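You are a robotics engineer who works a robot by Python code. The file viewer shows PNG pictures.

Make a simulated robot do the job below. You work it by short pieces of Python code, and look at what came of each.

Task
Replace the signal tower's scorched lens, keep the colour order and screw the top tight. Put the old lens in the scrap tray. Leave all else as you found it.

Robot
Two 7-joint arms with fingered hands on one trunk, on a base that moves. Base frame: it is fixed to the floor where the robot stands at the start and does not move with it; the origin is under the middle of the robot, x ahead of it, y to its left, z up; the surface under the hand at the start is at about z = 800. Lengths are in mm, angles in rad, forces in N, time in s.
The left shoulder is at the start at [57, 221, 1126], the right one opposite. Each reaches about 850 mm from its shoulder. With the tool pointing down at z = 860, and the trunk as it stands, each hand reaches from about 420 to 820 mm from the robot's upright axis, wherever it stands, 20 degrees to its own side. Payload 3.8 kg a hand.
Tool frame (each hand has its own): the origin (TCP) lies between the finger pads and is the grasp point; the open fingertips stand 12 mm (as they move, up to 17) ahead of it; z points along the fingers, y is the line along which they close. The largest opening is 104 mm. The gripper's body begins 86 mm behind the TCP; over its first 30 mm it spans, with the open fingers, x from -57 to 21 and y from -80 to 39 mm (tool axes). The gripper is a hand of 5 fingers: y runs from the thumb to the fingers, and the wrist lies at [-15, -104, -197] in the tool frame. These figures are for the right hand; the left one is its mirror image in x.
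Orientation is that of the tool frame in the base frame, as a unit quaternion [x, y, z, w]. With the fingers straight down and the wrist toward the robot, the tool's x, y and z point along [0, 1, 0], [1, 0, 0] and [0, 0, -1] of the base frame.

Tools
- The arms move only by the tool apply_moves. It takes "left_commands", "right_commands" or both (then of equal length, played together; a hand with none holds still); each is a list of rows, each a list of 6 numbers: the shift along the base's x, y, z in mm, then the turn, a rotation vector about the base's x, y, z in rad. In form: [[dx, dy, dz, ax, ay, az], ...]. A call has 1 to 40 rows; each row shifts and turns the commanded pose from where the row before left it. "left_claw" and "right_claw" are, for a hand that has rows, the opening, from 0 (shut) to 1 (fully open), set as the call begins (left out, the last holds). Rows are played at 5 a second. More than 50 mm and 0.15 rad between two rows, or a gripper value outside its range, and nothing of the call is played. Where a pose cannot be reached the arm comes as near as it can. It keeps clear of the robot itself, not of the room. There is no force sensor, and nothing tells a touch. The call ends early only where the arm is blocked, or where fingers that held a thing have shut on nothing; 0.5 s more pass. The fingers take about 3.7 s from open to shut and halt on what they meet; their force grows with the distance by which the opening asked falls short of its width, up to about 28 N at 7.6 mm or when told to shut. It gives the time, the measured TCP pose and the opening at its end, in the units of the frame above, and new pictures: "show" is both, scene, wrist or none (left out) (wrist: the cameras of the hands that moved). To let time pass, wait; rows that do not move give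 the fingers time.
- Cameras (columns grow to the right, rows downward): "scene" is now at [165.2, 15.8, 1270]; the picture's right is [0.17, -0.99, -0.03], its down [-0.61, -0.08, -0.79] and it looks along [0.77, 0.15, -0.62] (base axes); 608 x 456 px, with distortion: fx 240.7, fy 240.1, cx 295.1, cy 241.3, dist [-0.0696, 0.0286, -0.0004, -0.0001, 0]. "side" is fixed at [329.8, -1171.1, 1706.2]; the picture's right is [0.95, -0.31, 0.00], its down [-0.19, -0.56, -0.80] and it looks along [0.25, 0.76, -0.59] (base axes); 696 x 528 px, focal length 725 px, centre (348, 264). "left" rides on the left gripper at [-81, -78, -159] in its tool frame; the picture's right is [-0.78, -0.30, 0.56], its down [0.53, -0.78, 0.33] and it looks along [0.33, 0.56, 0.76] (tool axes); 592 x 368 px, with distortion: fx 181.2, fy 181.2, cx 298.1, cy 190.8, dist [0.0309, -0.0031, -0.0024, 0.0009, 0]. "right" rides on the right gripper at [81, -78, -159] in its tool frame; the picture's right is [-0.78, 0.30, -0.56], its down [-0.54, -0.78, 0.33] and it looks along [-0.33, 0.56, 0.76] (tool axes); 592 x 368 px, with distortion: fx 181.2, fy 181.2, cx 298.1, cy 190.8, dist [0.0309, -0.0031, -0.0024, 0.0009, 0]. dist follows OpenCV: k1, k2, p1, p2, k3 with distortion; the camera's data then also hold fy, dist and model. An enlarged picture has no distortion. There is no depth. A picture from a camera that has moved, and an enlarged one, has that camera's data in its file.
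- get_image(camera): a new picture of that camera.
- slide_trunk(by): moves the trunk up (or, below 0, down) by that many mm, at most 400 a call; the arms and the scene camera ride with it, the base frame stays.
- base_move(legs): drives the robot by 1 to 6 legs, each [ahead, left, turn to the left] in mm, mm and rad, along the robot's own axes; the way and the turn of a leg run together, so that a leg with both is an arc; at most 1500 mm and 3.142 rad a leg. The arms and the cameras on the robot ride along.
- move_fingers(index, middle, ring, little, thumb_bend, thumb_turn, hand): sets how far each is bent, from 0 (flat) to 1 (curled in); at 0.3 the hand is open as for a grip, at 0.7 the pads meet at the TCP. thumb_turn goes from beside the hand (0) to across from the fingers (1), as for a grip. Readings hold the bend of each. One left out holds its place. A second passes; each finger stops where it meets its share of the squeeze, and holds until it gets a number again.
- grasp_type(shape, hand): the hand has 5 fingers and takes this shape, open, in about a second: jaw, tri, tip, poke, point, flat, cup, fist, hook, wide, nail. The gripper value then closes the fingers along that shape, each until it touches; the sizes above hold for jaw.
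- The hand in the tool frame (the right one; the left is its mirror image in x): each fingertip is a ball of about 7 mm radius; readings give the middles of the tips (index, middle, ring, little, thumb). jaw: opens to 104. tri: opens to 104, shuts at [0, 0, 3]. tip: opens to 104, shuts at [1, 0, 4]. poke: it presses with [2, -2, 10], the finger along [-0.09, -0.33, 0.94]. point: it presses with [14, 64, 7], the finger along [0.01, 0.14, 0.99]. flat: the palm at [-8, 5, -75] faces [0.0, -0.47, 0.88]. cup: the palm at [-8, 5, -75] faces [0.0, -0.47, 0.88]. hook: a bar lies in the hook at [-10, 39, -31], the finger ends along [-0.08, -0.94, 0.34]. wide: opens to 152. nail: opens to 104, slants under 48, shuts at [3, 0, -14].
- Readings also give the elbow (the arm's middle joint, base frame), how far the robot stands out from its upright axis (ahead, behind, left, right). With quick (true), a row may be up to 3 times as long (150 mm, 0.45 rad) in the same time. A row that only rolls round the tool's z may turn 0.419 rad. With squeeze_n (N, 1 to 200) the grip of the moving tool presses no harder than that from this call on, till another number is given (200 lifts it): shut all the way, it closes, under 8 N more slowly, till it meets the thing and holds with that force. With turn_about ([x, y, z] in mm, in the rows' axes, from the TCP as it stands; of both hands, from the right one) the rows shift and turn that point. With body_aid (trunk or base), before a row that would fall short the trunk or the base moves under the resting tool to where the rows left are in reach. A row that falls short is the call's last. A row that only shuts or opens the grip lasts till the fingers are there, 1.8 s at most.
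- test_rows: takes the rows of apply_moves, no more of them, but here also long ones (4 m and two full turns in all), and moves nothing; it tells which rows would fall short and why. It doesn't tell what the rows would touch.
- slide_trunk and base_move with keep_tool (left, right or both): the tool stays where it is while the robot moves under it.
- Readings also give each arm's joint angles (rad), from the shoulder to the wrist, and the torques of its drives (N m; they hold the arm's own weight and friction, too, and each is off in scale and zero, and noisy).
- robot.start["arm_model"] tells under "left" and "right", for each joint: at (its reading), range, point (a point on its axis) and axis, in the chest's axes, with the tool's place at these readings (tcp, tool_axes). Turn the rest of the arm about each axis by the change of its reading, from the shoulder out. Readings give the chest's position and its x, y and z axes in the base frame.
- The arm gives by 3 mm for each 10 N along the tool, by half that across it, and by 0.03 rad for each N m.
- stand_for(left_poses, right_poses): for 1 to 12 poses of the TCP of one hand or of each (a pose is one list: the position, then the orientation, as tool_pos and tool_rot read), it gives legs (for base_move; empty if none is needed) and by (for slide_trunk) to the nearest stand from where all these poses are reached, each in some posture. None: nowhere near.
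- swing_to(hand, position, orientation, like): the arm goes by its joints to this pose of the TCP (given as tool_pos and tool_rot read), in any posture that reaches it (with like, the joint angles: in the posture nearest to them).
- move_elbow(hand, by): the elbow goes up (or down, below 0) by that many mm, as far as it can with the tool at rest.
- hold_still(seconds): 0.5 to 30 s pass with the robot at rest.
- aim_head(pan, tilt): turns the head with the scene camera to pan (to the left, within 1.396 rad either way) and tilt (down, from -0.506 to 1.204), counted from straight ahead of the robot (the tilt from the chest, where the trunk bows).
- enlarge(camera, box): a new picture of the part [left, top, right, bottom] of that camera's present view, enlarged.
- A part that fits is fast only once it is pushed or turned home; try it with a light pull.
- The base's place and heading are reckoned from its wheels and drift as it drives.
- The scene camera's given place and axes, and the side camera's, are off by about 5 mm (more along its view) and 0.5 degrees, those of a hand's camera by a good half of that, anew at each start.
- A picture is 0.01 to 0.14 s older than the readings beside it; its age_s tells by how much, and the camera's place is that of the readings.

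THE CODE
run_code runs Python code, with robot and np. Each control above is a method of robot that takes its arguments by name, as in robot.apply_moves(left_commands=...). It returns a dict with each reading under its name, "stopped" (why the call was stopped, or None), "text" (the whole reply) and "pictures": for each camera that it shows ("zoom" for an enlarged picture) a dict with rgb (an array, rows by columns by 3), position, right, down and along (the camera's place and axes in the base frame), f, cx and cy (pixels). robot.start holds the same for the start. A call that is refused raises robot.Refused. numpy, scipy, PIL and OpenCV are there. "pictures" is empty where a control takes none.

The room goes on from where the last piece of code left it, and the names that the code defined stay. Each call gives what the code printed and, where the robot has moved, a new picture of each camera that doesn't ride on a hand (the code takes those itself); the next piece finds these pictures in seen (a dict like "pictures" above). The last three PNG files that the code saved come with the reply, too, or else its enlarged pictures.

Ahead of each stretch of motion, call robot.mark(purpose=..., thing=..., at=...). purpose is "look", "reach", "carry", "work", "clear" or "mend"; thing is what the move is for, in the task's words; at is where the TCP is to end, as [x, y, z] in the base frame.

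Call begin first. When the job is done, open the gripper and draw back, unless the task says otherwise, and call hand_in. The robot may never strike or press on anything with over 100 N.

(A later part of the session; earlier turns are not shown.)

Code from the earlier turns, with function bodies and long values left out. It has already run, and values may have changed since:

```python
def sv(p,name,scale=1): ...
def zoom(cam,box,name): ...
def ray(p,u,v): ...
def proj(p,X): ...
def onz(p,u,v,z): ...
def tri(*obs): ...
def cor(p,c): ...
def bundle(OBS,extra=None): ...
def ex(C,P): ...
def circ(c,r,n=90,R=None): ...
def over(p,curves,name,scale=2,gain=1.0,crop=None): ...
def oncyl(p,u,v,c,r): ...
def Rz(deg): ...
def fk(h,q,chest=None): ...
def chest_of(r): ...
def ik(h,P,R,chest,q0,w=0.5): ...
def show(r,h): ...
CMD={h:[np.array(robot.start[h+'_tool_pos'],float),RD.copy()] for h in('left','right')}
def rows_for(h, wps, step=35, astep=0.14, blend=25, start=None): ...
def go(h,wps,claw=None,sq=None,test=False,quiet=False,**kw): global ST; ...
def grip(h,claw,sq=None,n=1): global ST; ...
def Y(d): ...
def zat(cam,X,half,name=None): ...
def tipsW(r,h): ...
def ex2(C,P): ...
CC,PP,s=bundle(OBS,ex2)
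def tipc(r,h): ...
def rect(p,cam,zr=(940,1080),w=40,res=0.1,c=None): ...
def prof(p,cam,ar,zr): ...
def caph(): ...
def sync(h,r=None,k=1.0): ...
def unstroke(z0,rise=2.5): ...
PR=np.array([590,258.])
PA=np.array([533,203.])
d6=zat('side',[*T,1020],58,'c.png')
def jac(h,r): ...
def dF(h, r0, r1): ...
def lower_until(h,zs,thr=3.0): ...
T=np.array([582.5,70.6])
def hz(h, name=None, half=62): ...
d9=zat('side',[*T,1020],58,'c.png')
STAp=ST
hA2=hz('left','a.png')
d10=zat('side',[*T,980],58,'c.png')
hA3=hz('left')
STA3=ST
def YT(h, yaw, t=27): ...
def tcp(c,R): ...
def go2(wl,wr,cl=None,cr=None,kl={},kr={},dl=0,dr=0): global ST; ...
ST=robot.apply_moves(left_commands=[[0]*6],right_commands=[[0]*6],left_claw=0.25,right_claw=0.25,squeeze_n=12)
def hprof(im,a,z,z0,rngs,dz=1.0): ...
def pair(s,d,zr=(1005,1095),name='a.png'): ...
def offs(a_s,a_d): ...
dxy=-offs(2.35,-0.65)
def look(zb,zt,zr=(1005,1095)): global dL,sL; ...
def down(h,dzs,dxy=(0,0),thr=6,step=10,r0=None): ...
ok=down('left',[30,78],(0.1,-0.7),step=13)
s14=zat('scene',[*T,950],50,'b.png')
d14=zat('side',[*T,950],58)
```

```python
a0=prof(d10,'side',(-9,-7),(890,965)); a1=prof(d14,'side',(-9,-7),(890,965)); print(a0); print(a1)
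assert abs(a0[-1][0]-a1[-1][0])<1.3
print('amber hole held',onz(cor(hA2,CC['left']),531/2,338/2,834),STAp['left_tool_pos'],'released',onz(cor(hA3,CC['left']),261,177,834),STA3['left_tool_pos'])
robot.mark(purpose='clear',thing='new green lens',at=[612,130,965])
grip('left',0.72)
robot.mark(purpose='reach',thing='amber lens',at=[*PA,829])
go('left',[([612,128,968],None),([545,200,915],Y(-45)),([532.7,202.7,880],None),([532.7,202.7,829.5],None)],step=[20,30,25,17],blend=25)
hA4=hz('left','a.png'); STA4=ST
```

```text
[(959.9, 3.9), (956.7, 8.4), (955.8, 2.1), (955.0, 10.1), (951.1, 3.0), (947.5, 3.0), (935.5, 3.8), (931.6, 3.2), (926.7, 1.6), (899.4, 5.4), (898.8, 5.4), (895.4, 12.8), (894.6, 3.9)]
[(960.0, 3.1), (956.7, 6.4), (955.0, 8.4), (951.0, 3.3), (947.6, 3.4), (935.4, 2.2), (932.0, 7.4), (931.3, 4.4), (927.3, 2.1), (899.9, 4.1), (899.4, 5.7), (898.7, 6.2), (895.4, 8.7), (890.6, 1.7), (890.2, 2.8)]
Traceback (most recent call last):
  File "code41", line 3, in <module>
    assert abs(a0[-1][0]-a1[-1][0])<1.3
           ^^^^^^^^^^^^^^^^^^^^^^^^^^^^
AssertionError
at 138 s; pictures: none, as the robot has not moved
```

```python
print('amber hole held',onz(cor(hA2,CC['left']),531/2,338/2,834),STAp['left_tool_pos'],'released',onz(cor(hA3,CC['left']),261,177,834),STA3['left_tool_pos'])
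robot.mark(purpose='clear',thing='new green lens',at=[612,130,965])
grip('left',0.72)
robot.mark(purpose='reach',thing='amber lens',at=[*PA,829])
go('left',[([612,128,968],None),([545,200,915],Y(-45)),([532.7,202.7,880],None),([532.7,202.7,829.5],None)],step=[20,30,25,17],blend=25)
hA4=hz('left','a.png'); STA4=ST
```

```text
amber hole held [536.03 201.48 834.  ] [532.5, 202.8, 830.4] released [534.49 202.66 834.  ] [532.7, 202.0, 827.6]
t=139.6 stop=None pos=[583.2, 73.0, 933.6] yaw,ry,rx=[-27.4   13.12 -23.8 ] w=76.2
  tips [[-8.5, 43.9, 4.2], [9.4, 44.3, 4.7], [25.1, -5.9, -56.7], [37.8, -8.5, -61.6], [0.3, -46.4, 2.6]] bend [0.41, 0.41, 0.96, 0.97, 0.4, 0.99]
  q [1.899, 0.778, -1.871, 1.529, 2.087, -0.684, 0.141] tau [16.67, -0.23, 8.68, -1.27, 0.39, 0.8, -0.02] chest [17.0, -0.4, 1132.9]
t=142.5 stop=None pos=[531.1, 202.4, 828.4] yaw,ry,rx=[-44.97   0.02  -0.26] w=75.8
  tips [[-9.1, 45.0, 3.7], [9.4, 44.3, 4.7], [25.0, -7.0, -55.1], [37.8, -8.5, -61.6], [0.3, -46.4, 2.6]] bend [0.41, 0.41, 0.95, 0.96, 0.4, 0.99]
  q [1.868, 1.091, -2.021, 1.819, 1.625, -0.588, -0.115] tau [13.34, -0.31, 8.02, 0.04, 0.1, 0.89, 0.04] chest [17.1, -0.6, 1133.9]
  cmd [532.7 202.7 829.5] err [-1.6 -0.3 -1.1]
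at 143 s; pictures: scene, side, a.png
```

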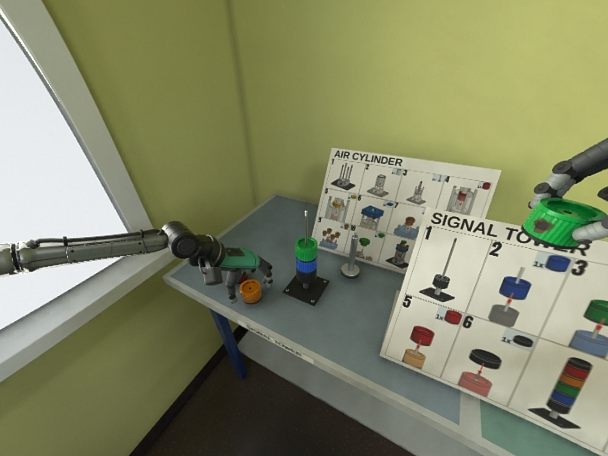

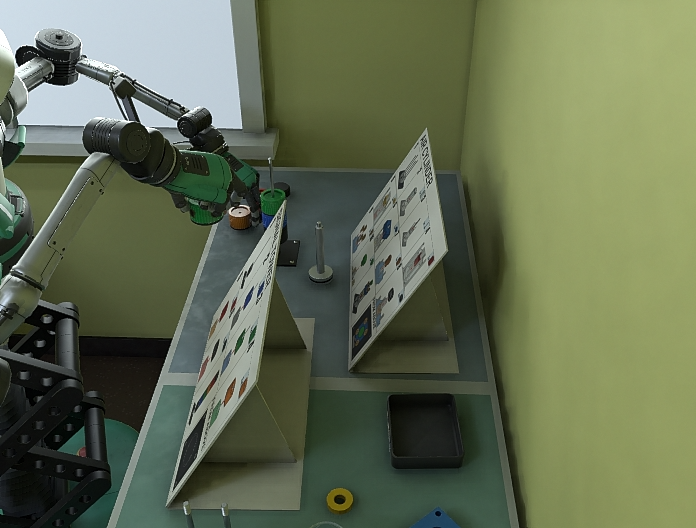

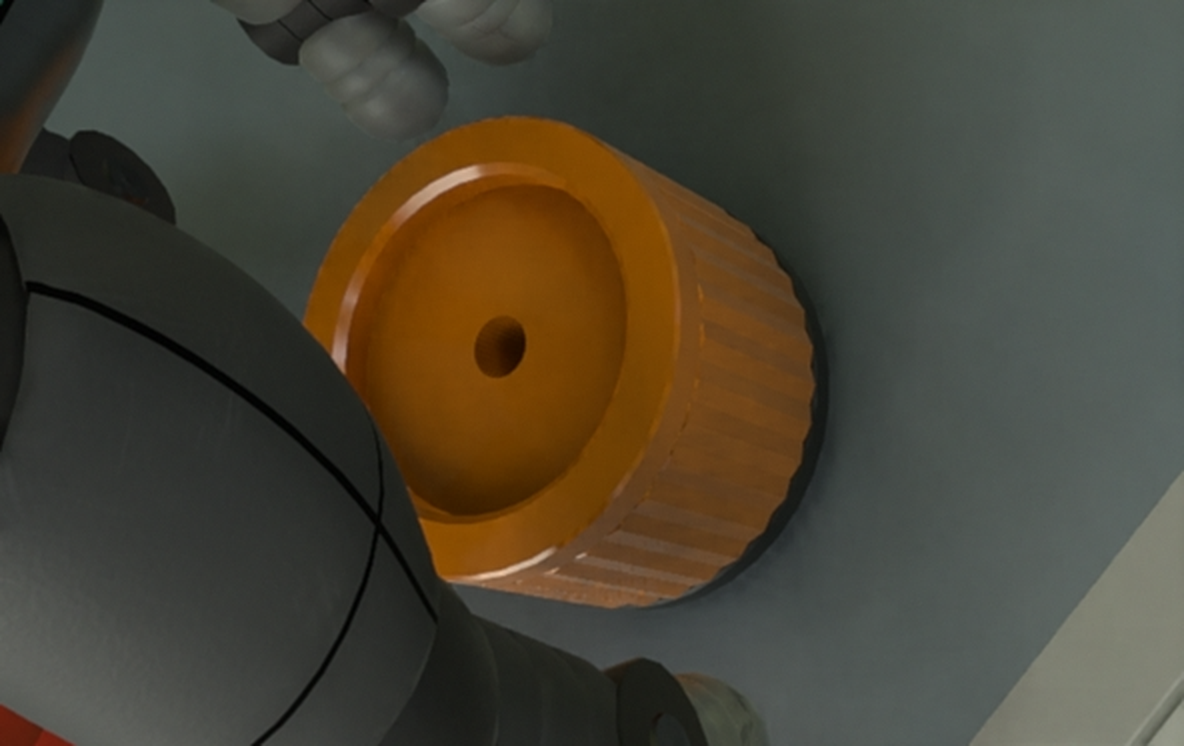

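```python
grip('left',0.25,sq=13)
robot.mark(purpose='carry',thing='amber lens onto the rod',at=[*T,972])
go('left',[([540,190,1065],None),([*T,1092],None),([582.7,71.0,1066],None)],step=[32,26,10],blend=28)
look(1041,1076)
```

```text
t=144.0 stop=None pos=[532.5, 202.4, 827.1] yaw,ry,rx=[-44.97   0.    -0.  ] w=38.5
  tips [[-9.1, 24.1, 4.2], [8.8, 24.9, 4.2], [25.0, -6.6, -59.7], [36.1, -7.0, -66.2], [-0.3, -31.6, 3.1]] bend [0.56, 0.56, 0.98, 0.99, 0.52, 1.0]
  q [1.866, 1.093, -2.021, 1.819, 1.625, -0.588, -0.119] tau [13.44, -0.71, 8.37, -0.25, 0.21, 0.73, -0.02] chest [17.0, -0.7, 1133.9]
t=147.5 stop=None pos=[583.1, 72.9, 1067.4] yaw,ry,rx=[-44.97   0.    -0.  ] w=37.7
  tips [[-9.1, 24.1, 4.2], [8.8, 24.9, 4.2], [25.4, -5.2, -64.9], [37.0, -5.8, -71.5], [-0.3, -31.6, 3.1]] bend [0.56, 0.56, 1.0, 1.0, 0.53, 1.0]
  q [2.204, 0.677, -1.813, 1.546, 1.892, -0.993, 0.065] tau [16.19, -0.37, 8.53, -2.67, 0.11, 0.85, -0.01] chest [16.8, 0.0, 1132.8]
  cmd [ 582.7   71.  1066. ] err [0.4 1.9 1.4]
scene rod [-2.75, 2.95]
1041 [-27.95, 25.05]
1043 [-24.15, 25.35]
1046 [-22.55, 25.95]
1076 [-25.25, 26.55]
side rod [-2.85, 2.15]
1041 [-26.55, 22.55]
1043 [-27.05, 22.55]
1046 [-26.75, 22.55]
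1076 [-27.35, 25.85]
at 148 s; pictures: scene, side, a.png
```

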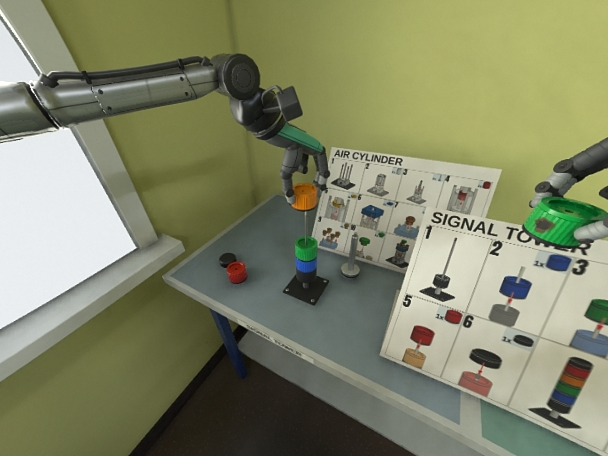

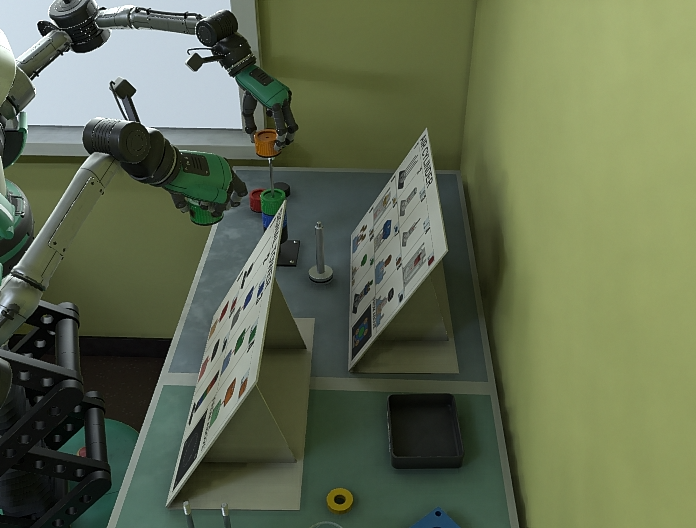

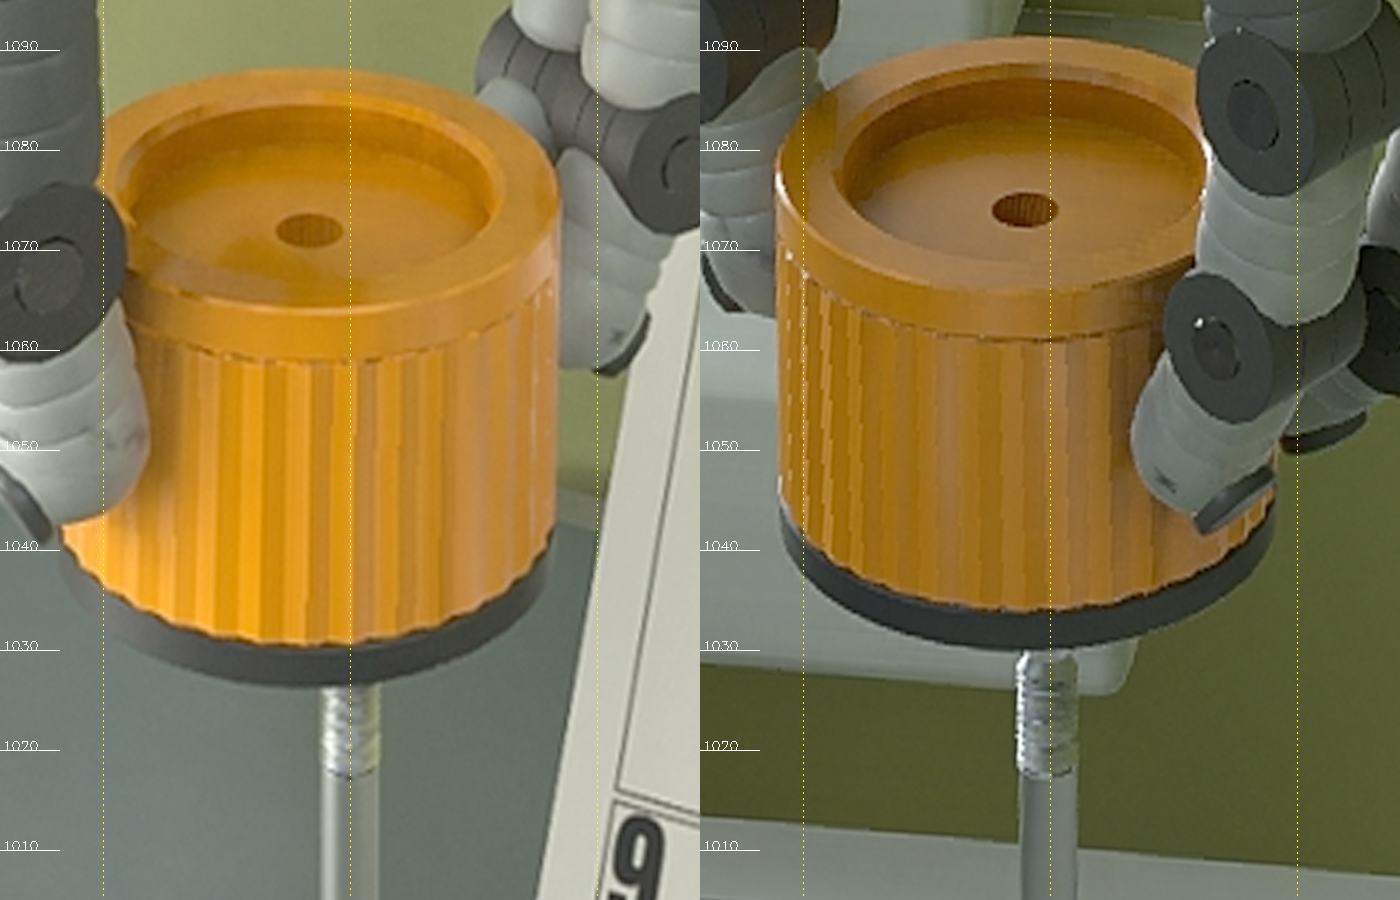

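```python
dxy=-offs(-4.4,-2.0)*0.9; print(dxy)
go('left',[(CMD['left'][0]+[*dxy,-4],None)])
look(1037,1072)
```

```text
[ 1.05 -3.86]
t=148.4 stop=None pos=[583.4, 68.6, 1061.4] yaw,ry,rx=[-44.97   0.    -0.  ] w=38.4
  tips [[-9.1, 24.1, 4.2], [8.8, 24.9, 4.2], [24.9, -4.2, -65.6], [37.0, -5.8, -71.5], [-0.3, -31.6, 3.1]] bend [0.57, 0.56, 1.0, 1.0, 0.53, 1.0]
  q [2.196, 0.667, -1.815, 1.546, 1.883, -0.983, 0.073] tau [16.45, -0.81, 8.44, -2.8, 0.07, 0.88, -0.01] chest [16.7, 0.2, 1132.8]
  cmd [ 583.75   67.14 1062.  ] err [-0.35  1.46 -0.6 ]
scene rod [-2.75, 2.95]
1037 [-24.55, 24.55]
1039 [-27.05, 24.65]
1042 [-27.65, 25.15]
1072 [-27.95, 24.55]
side rod [-2.85, 2.15]
1037 [-24.55, 23.05]
1039 [-25.25, 22.65]
1042 [-25.75, 22.75]
1072 [-25.95, 23.35]
at 148 s; pictures: scene, side, a.png
```

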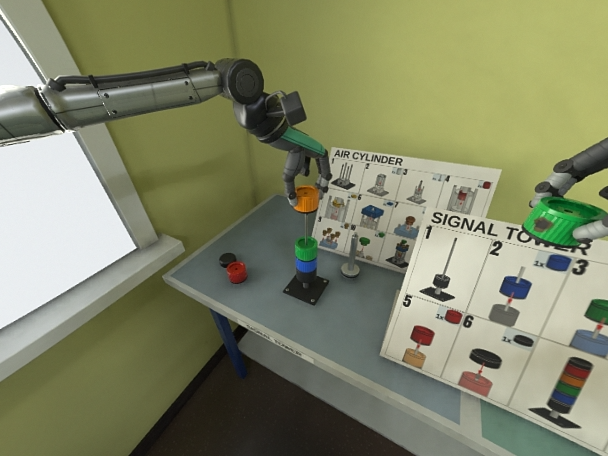

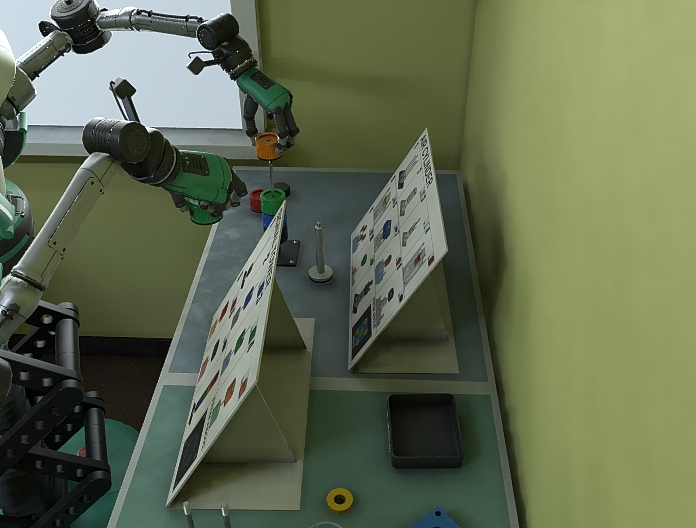

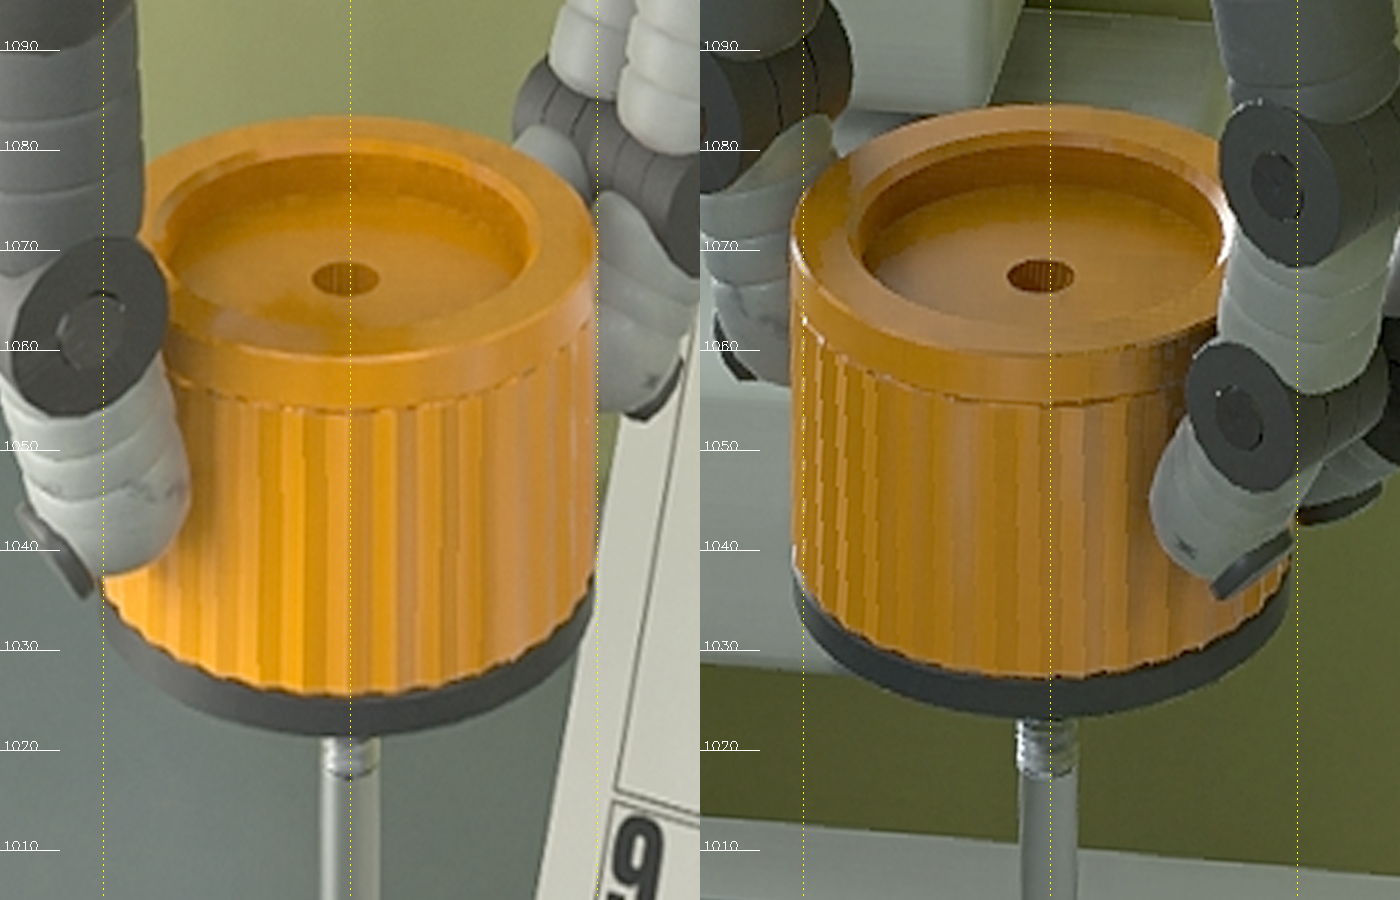

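```python
ok=down('left',[7],(0.4,-0.2),thr=4); print(ok)
if ok: ok=down('left',[76],step=13); print(ok)
if ok: print(down('left',[9.5],thr=4,step=5))
s15=zat('scene',[*T,980],50); d15=zat('side',[*T,980],58); o=pair(s15,d15,(900,1000))
print(prof(d9,'side',(-9,-7),(928,1000))); print(prof(d15,'side',(-9,-7),(928,1000)))
```

```text
[ 584.15   66.94 1055.  ] [582.7, 67.8, 1054.8] [ 0.21 -0.74 -0.49]
True
[584.15  66.94 979.  ] [582.8, 66.7, 978.7] [-2.72 -0.15  0.56]
True
[584.15  66.94 969.5 ] [584.0, 67.1, 971.4] [ 0.15  0.02 -3.33]
True
[(995.8, 8.4), (992.8, 14.6), (991.1, 3.7), (987.2, 3.1), (983.8, 3.2), (972.7, 3.5), (969.4, 1.9), (968.7, 3.7), (964.3, 4.9), (963.6, 3.2), (937.0, 12.4), (932.8, 4.0), (932.0, 14.1), (931.4, 3.6)]
[(995.0, 7.9), (992.0, 13.6), (990.3, 5.9), (986.4, 3.8), (982.8, 3.4), (981.4, 1.5), (971.6, 2.8), (968.3, 1.8), (967.6, 3.0), (963.7, 1.8), (963.2, 8.3), (962.6, 6.1), (962.0, 1.6), (936.4, 4.8), (935.8, 15.8), (934.9, 3.6), (931.3, 8.6), (930.6, 1.5)]
at 151 s; pictures: scene, side, a.png
```

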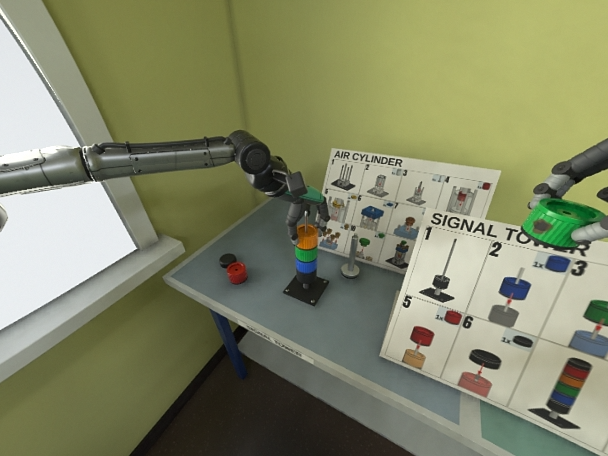

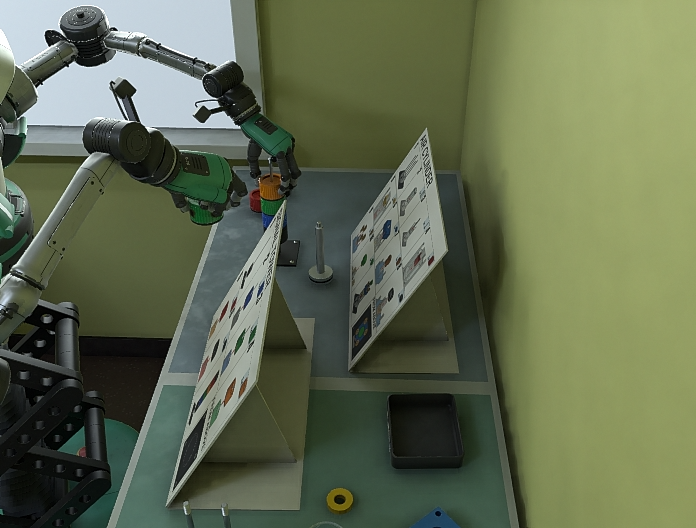

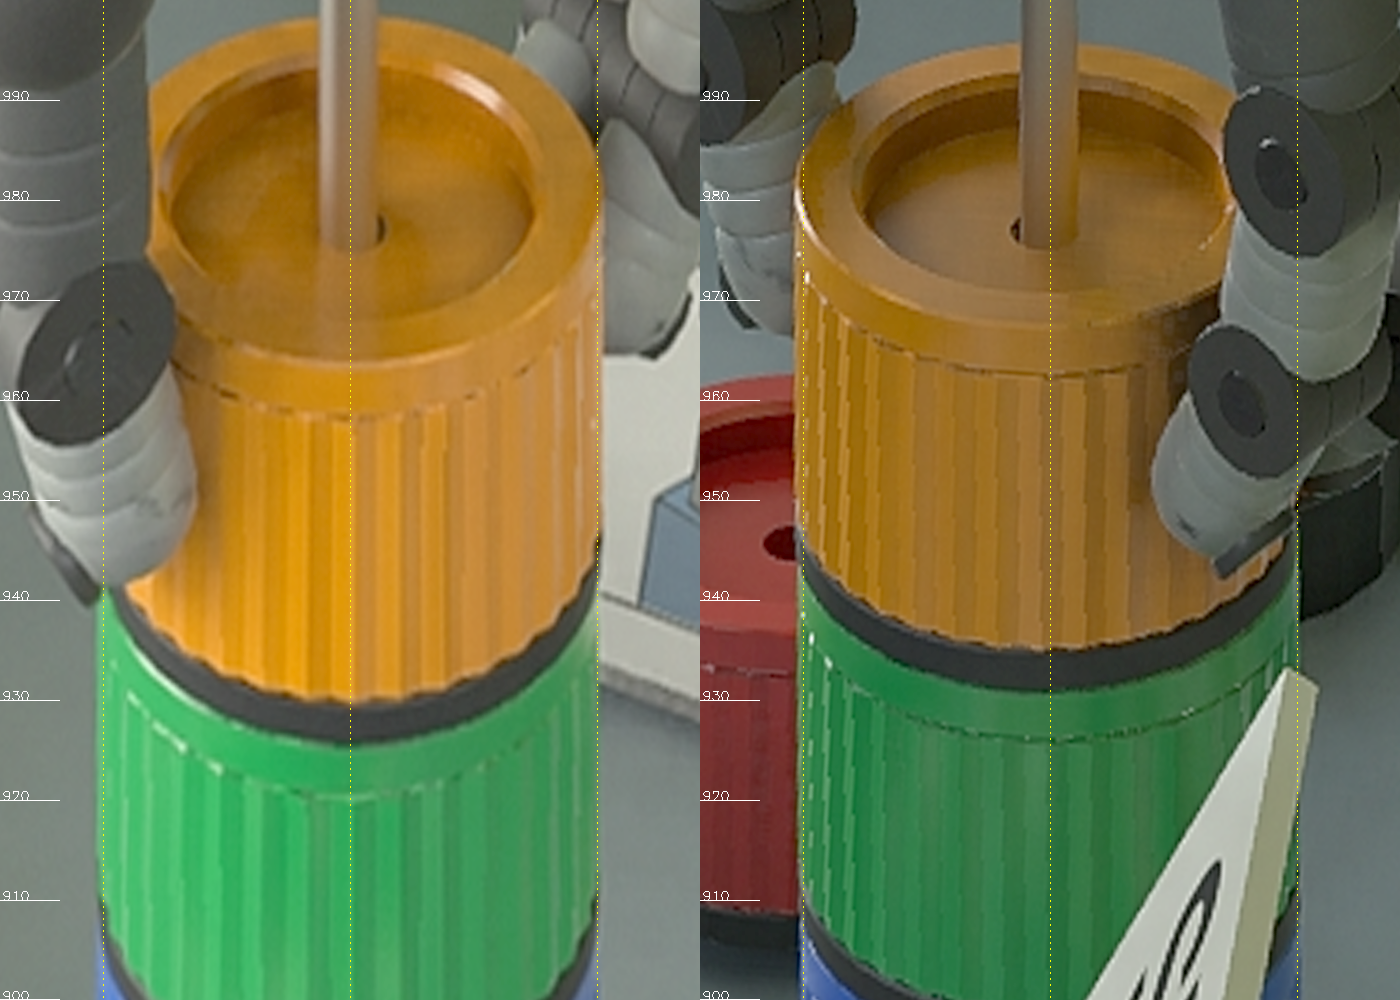

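```python
robot.mark(purpose='clear',thing='amber lens',at=[615,102,1015])
grip('left',0.72)
robot.mark(purpose='reach',thing='red lens',at=[*PR,829])
go('left',[([617,102,1015],None),([597,245,925],None),([590.5,258.5,880],None),([590.5,258.5,830],None)],step=[22,35,25,17],blend=22,claw=0.7)
hR4=hz('left','b.png')
grip('left',0.25,sq=13); c=tipc(ST,'left'); print(c)
t=np.array(ST['left_fingertips']); yoff=((t[0,1]+t[1,1])/2+1.35+t[4,1])/2; print(yoff)
aim=np.array([582.6,70.0])-(Y(-45)@[0,yoff,0])[:2]
robot.mark(purpose='carry',thing='red lens onto the rod',at=[*T,1008])
go('left',[([590,235,1065],None),([*aim,1094],None),([*aim,1066],None)],step=[32,30,10],blend=28)
look(1041,1076)
```

```text
t=152.8 stop=None pos=[582.6, 66.8, 968.5] yaw,ry,rx=[-44.97   0.06  -0.15] w=76.8
  tips [[-8.4, 43.7, 3.9], [8.0, 44.9, 4.2], [24.7, -7.0, -55.5], [35.8, -8.2, -62.4], [-0.1, -46.4, 2.6]] bend [0.41, 0.41, 0.95, 0.96, 0.4, 0.99]
  q [2.072, 0.691, -1.901, 1.632, 1.744, -0.806, 0.134] tau [16.47, -0.53, 8.52, -2.21, 0.06, 0.81, 0.01] chest [17.7, -0.4, 1133.8]
t=156.4 stop=None pos=[590.1, 258.2, 829.2] yaw,ry,rx=[-45.08  -0.04  -0.11] w=75.1
  tips [[-9.8, 43.7, 3.3], [8.9, 42.5, 3.8], [24.9, -6.9, -54.9], [35.4, -7.6, -61.2], [-0.3, -43.9, 2.9]] bend [0.42, 0.42, 0.95, 0.96, 0.41, 0.99]
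  q [1.78, 1.03, -1.918, 1.503, 1.932, -0.667, -0.511] tau [15.25, -0.67, 8.52, -0.91, 0.36, 0.63, 0.05] chest [18.0, 0.4, 1133.7]
  cmd [590.5 258.5 830. ] err [-0.4 -0.3 -0.8]
t=157.9 stop=None pos=[590.2, 258.1, 829.0] yaw,ry,rx=[-45.08  -0.04  -0.11] w=39.3
  tips [[-8.8, 24.2, 4.3], [8.2, 24.4, 3.9], [24.8, -6.9, -59.9], [36.4, -6.3, -65.9], [-0.1, -31.8, 3.2]] bend [0.57, 0.56, 0.98, 0.99, 0.54, 1.0]
  q [1.778, 1.028, -1.918, 1.503, 1.932, -0.667, -0.511] tau [14.97, 0.07, 8.44, -0.66, 0.36, 0.71, 0.02] chest [18.1, 0.4, 1133.7]
(array([ 0.02, -3.11]), array([588.02, 260.31]), np.float64(28.7))
-3.075000000000001
t=161.6 stop=None pos=[583.0, 66.2, 1064.8] yaw,ry,rx=[-44.82   0.06  -0.15] w=38.6
  tips [[-8.8, 24.2, 4.3], [8.9, 25.3, 4.1], [25.3, -4.6, -65.3], [37.3, -6.9, -71.4], [-0.1, -31.8, 3.2]] bend [0.57, 0.56, 1.0, 1.0, 0.55, 1.0]
  q [2.206, 0.663, -1.815, 1.541, 1.892, -0.99, 0.072] tau [16.17, -0.84, 8.41, -2.64, 0.11, 0.88, 0.0] chest [19.2, -0.3, 1130.9]
  cmd [ 584.77   67.83 1066.  ] err [-1.77 -1.63 -1.2 ]
scene rod [-2.75, 2.85]
1041 [-24.65, 25.15]
1043 [-25.75, 25.35]
1046 [-27.65, 25.85]
1076 [-26.55, 24.55]
side rod [-2.85, 2.25]
1041 [-24.95, 24.25]
1043 [-25.25, 22.85]
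1046 [-25.55, 23.35]
1076 [-24.95, 27.95]
at 162 s; pictures: scene, side, b.png, a.png
```

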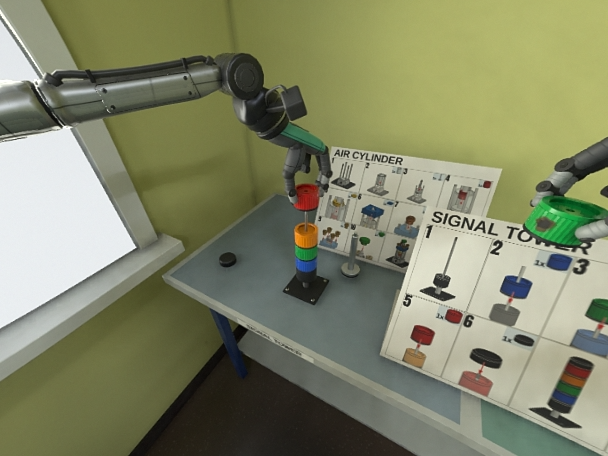

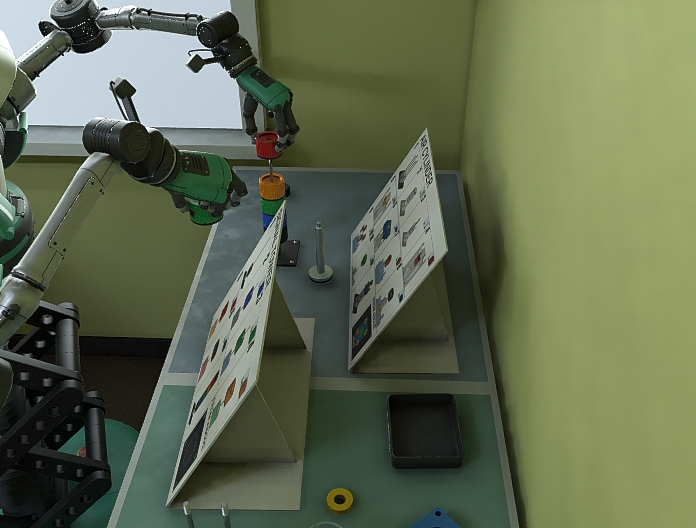

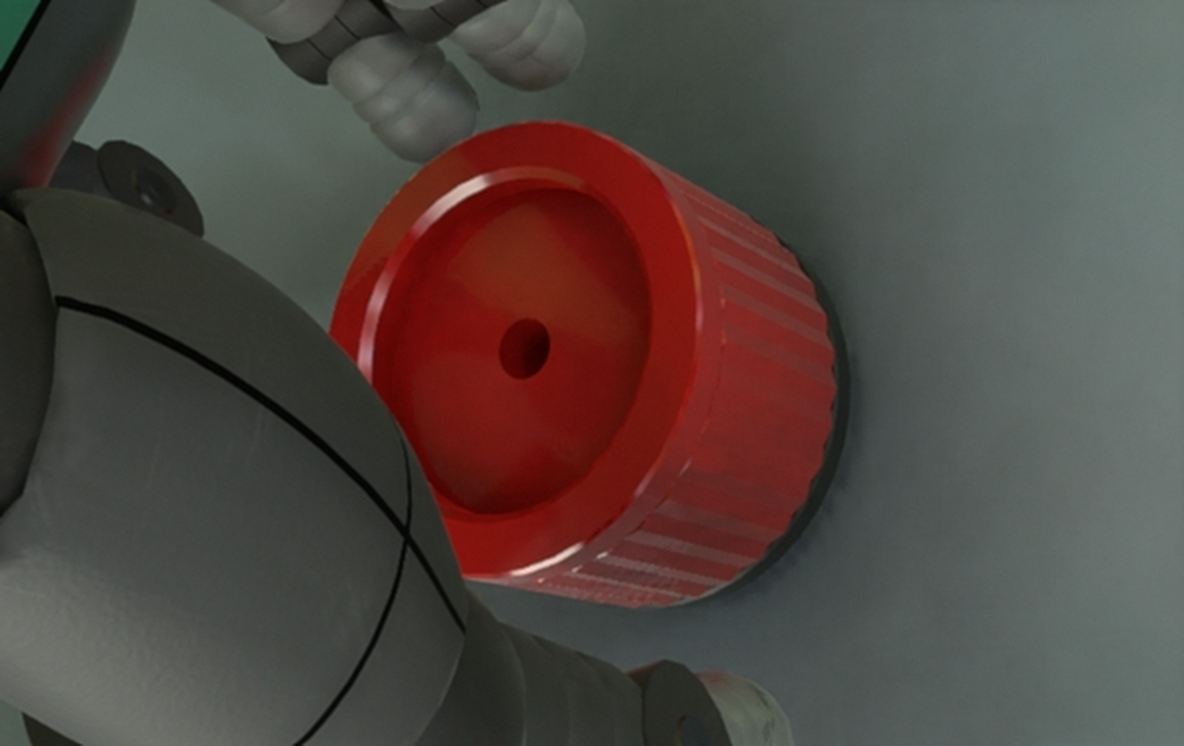

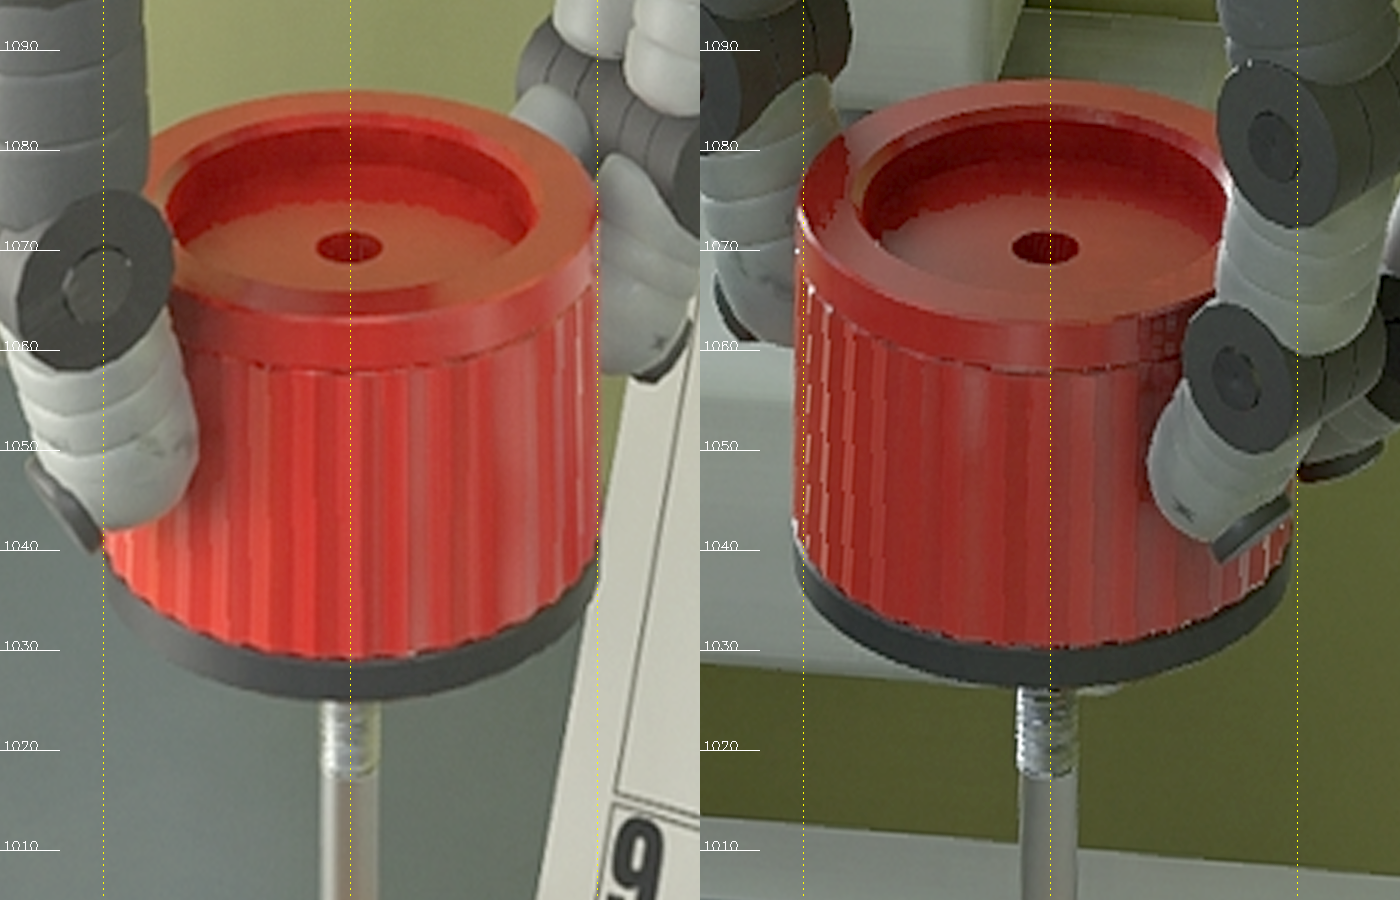

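```python
ok=down('left',[9.5],(0.1,0.0),thr=4); print(ok)
if ok: ok=down('left',[41],step=11); print(ok)
if ok: print(down('left',[9.3],thr=4,step=5))
s16=zat('scene',[*T,1010],50); d16=zat('side',[*T,1010],58); o=pair(s16,d16,(940,1040))
print(prof(d6,'side',(-9,-7),(960,1035))); print(prof(d16,'side',(-9,-7),(960,1035)))
```

```text
[ 584.87   67.83 1056.5 ] [583.8, 67.2, 1055.6] [0.02 0.24 0.35]
True
[ 584.87   67.83 1015.5 ] [584.7, 66.4, 1015.9] [ 0.45 -0.2   0.02]
True
[ 584.87   67.83 1006.2 ] [584.1, 68.3, 1009.0] [-0.13  1.   -2.65]
True
[(1030.8, 16.0), (1027.9, 8.6), (1027.0, 1.8), (1026.3, 10.9), (1022.4, 3.0), (1018.8, 4.5), (1008.6, 4.0), (1005.0, 7.4), (1000.3, 3.0), (999.6, 3.2), (972.9, 6.5), (968.8, 15.5), (968.1, 3.6), (963.8, 2.7), (963.1, 2.2)]
[(1031.0, 10.4), (1028.1, 13.0), (1027.2, 1.5), (1026.5, 5.0), (1022.5, 2.7), (1019.0, 4.9), (1009.0, 2.3), (1005.3, 6.1), (1000.9, 2.3), (1000.3, 2.3), (973.2, 10.1), (968.8, 13.3), (968.1, 2.5), (964.2, 2.4), (963.7, 10.6), (963.0, 6.8)]
at 164 s; pictures: scene, side, a.png
```

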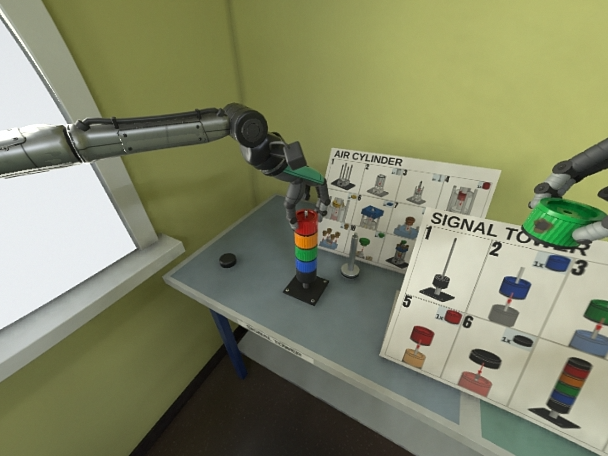

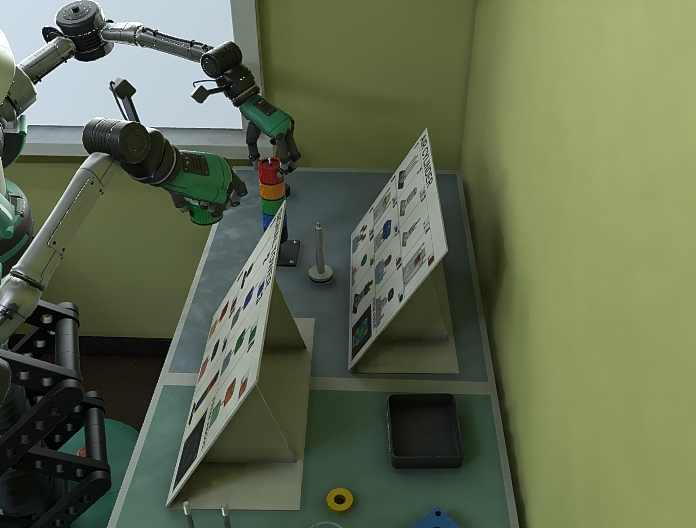

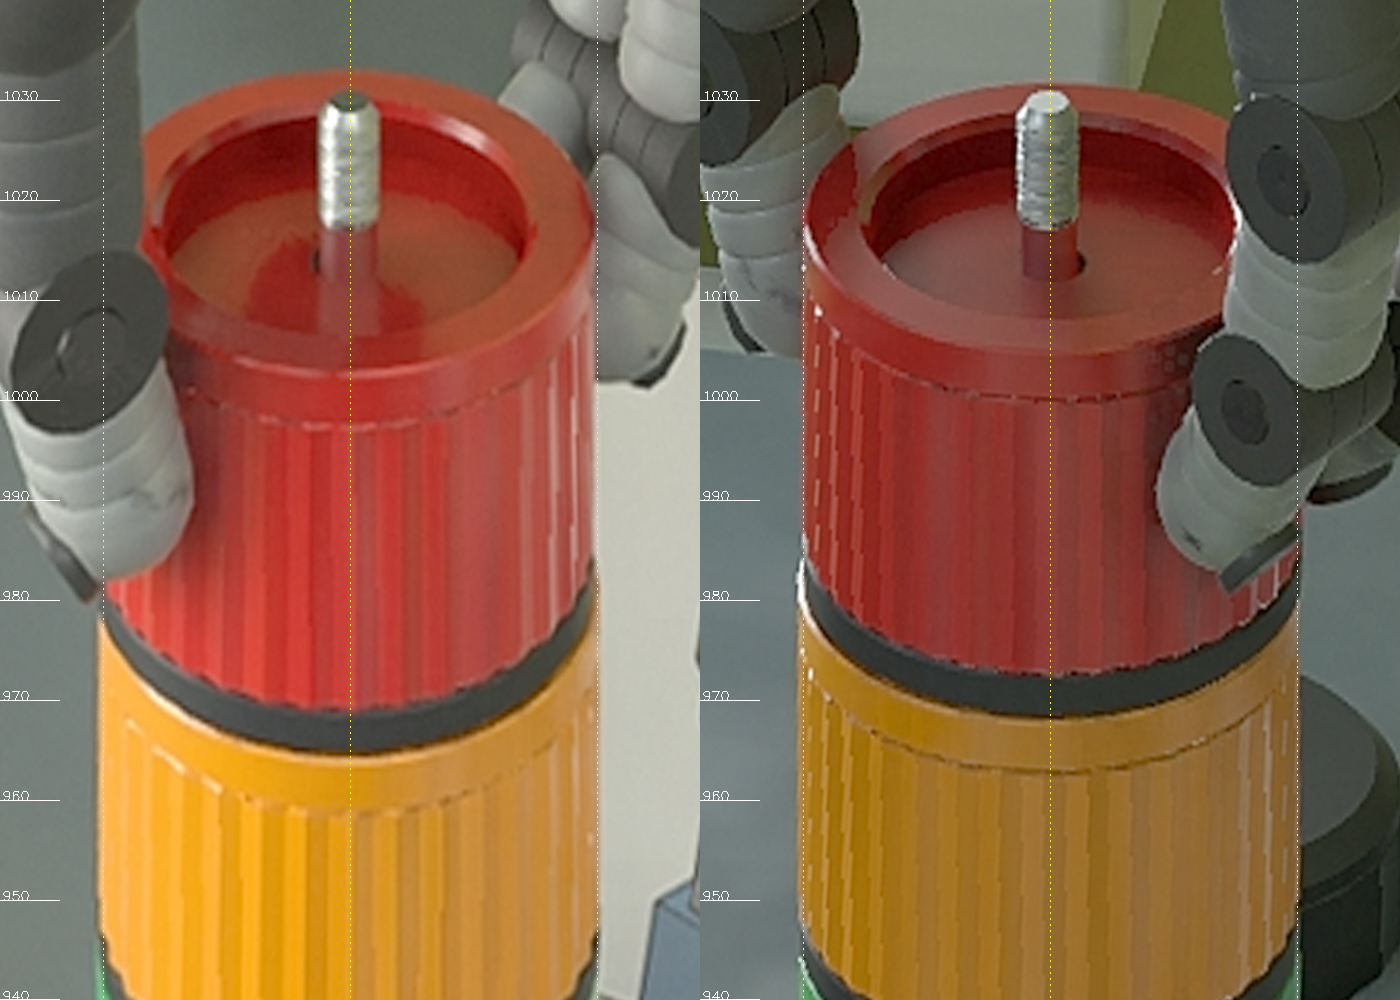

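```python
robot.mark(purpose='clear',thing='red lens',at=[617,104,1040])
grip('left',0.72)
robot.mark(purpose='reach',thing='top cap',at=[650.6,311.2,818])
go('left',[([617,104,1042],None),([648,295,915],None),([650.6,311.0,865],None),([650.6,311.0,818],None)],step=[22,35,25,16],blend=22)
hC4=hz('left','b.png')
grip('left',0.25,sq=16); print(tipc(ST,'left'))
t=np.array(ST['left_fingertips']); yoff=((t[0,1]+t[1,1])/2+1.35+t[4,1])/2; print(yoff)
aim=np.array([582.6,70.2])-(Y(60)@[0,yoff,0])[:2]
robot.mark(purpose='carry',thing='top cap onto the rod',at=[*T,1036])
go('left',[([648,305,880],None),([615,200,1065],Y(5)),([*aim,1080],Y(60)),([*aim,1056],None)],step=[25,35,30,10],blend=28)
look(1045,1056)
```

```text
t=165.6 stop=None pos=[583.3, 68.4, 1006.4] yaw,ry,rx=[-44.87   0.06  -0.15] w=76.8
  tips [[-9.2, 44.4, 4.4], [8.5, 44.5, 3.0], [25.6, -6.4, -57.2], [36.1, -7.8, -62.3], [0.0, -46.6, 3.1]] bend [0.41, 0.41, 0.96, 0.97, 0.4, 0.99]
  q [2.119, 0.688, -1.861, 1.602, 1.801, -0.878, 0.105] tau [16.36, -0.89, 8.48, -2.44, 0.08, 0.8, 0.02] chest [18.3, -0.2, 1133.4]
t=169.0 stop=None pos=[648.9, 309.3, 817.2] yaw,ry,rx=[-44.97   0.06  -0.15] w=76.9
  tips [[-9.2, 44.4, 4.4], [8.5, 44.5, 3.0], [25.0, -7.5, -54.2], [36.7, -7.8, -61.0], [0.0, -46.6, 3.1]] bend [0.41, 0.41, 0.95, 0.96, 0.4, 0.99]
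  q [1.639, 0.86, -1.772, 1.047, 2.149, -0.808, -0.857] tau [17.4, 1.19, 7.59, -0.48, 0.49, 0.62, 0.02] chest [19.3, -0.3, 1132.3]
  cmd [650.6 311.  818. ] err [-1.7 -1.7 -0.8]
t=170.5 stop=None pos=[649.0, 309.1, 817.0] yaw,ry,rx=[-44.97   0.06  -0.15] w=39.4
  tips [[-8.9, 25.3, 4.0], [8.6, 25.8, 4.0], [25.5, -6.8, -59.4], [36.1, -6.6, -65.8], [-1.3, -31.8, 2.8]] bend [0.56, 0.56, 0.98, 0.99, 0.55, 1.0]
  q [1.637, 0.859, -1.77, 1.045, 2.149, -0.808, -0.859] tau [17.17, 1.2, 7.46, -0.87, 0.53, 0.53, 0.01] chest [19.1, -0.5, 1132.4]
(array([ 0.65, -2.48]), array([647.7 , 311.31]), np.float64(29.4))
-2.4499999999999993
t=174.6 stop=None pos=[581.8, 72.7, 1056.6] yaw,ry,rx=[59.87  0.08  0.14] w=40.0
  tips [[-8.9, 25.3, 4.0], [8.6, 25.8, 4.0], [24.9, -5.0, -65.3], [36.9, -6.6, -70.0], [-1.3, -31.8, 2.8]] bend [0.56, 0.56, 1.0, 1.0, 0.55, 1.0]
  q [2.306, 0.173, -1.998, 1.295, 1.611, -1.735, 1.99] tau [16.41, 2.08, 5.96, -4.03, -0.6, -0.19, -0.05] chest [19.1, -0.7, 1132.5]
  cmd [ 583.83   72.32 1056.  ] err [-2.03  0.38  0.6 ]
scene rod [-2.75, 2.85]
1045 [-24.75, 26.25]
1047 [-26.45, 22.65]
1050 [-27.05, 25.15]
1056 [-24.35, 27.05]
side rod [-2.85, 2.05]
1045 [-25.05, 22.85]
1047 [-26.75, 22.55]
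1050 [-23.55, 22.65]
1056 [-23.75, 22.55]
at 175 s; pictures: scene, side, b.png, a.png
```

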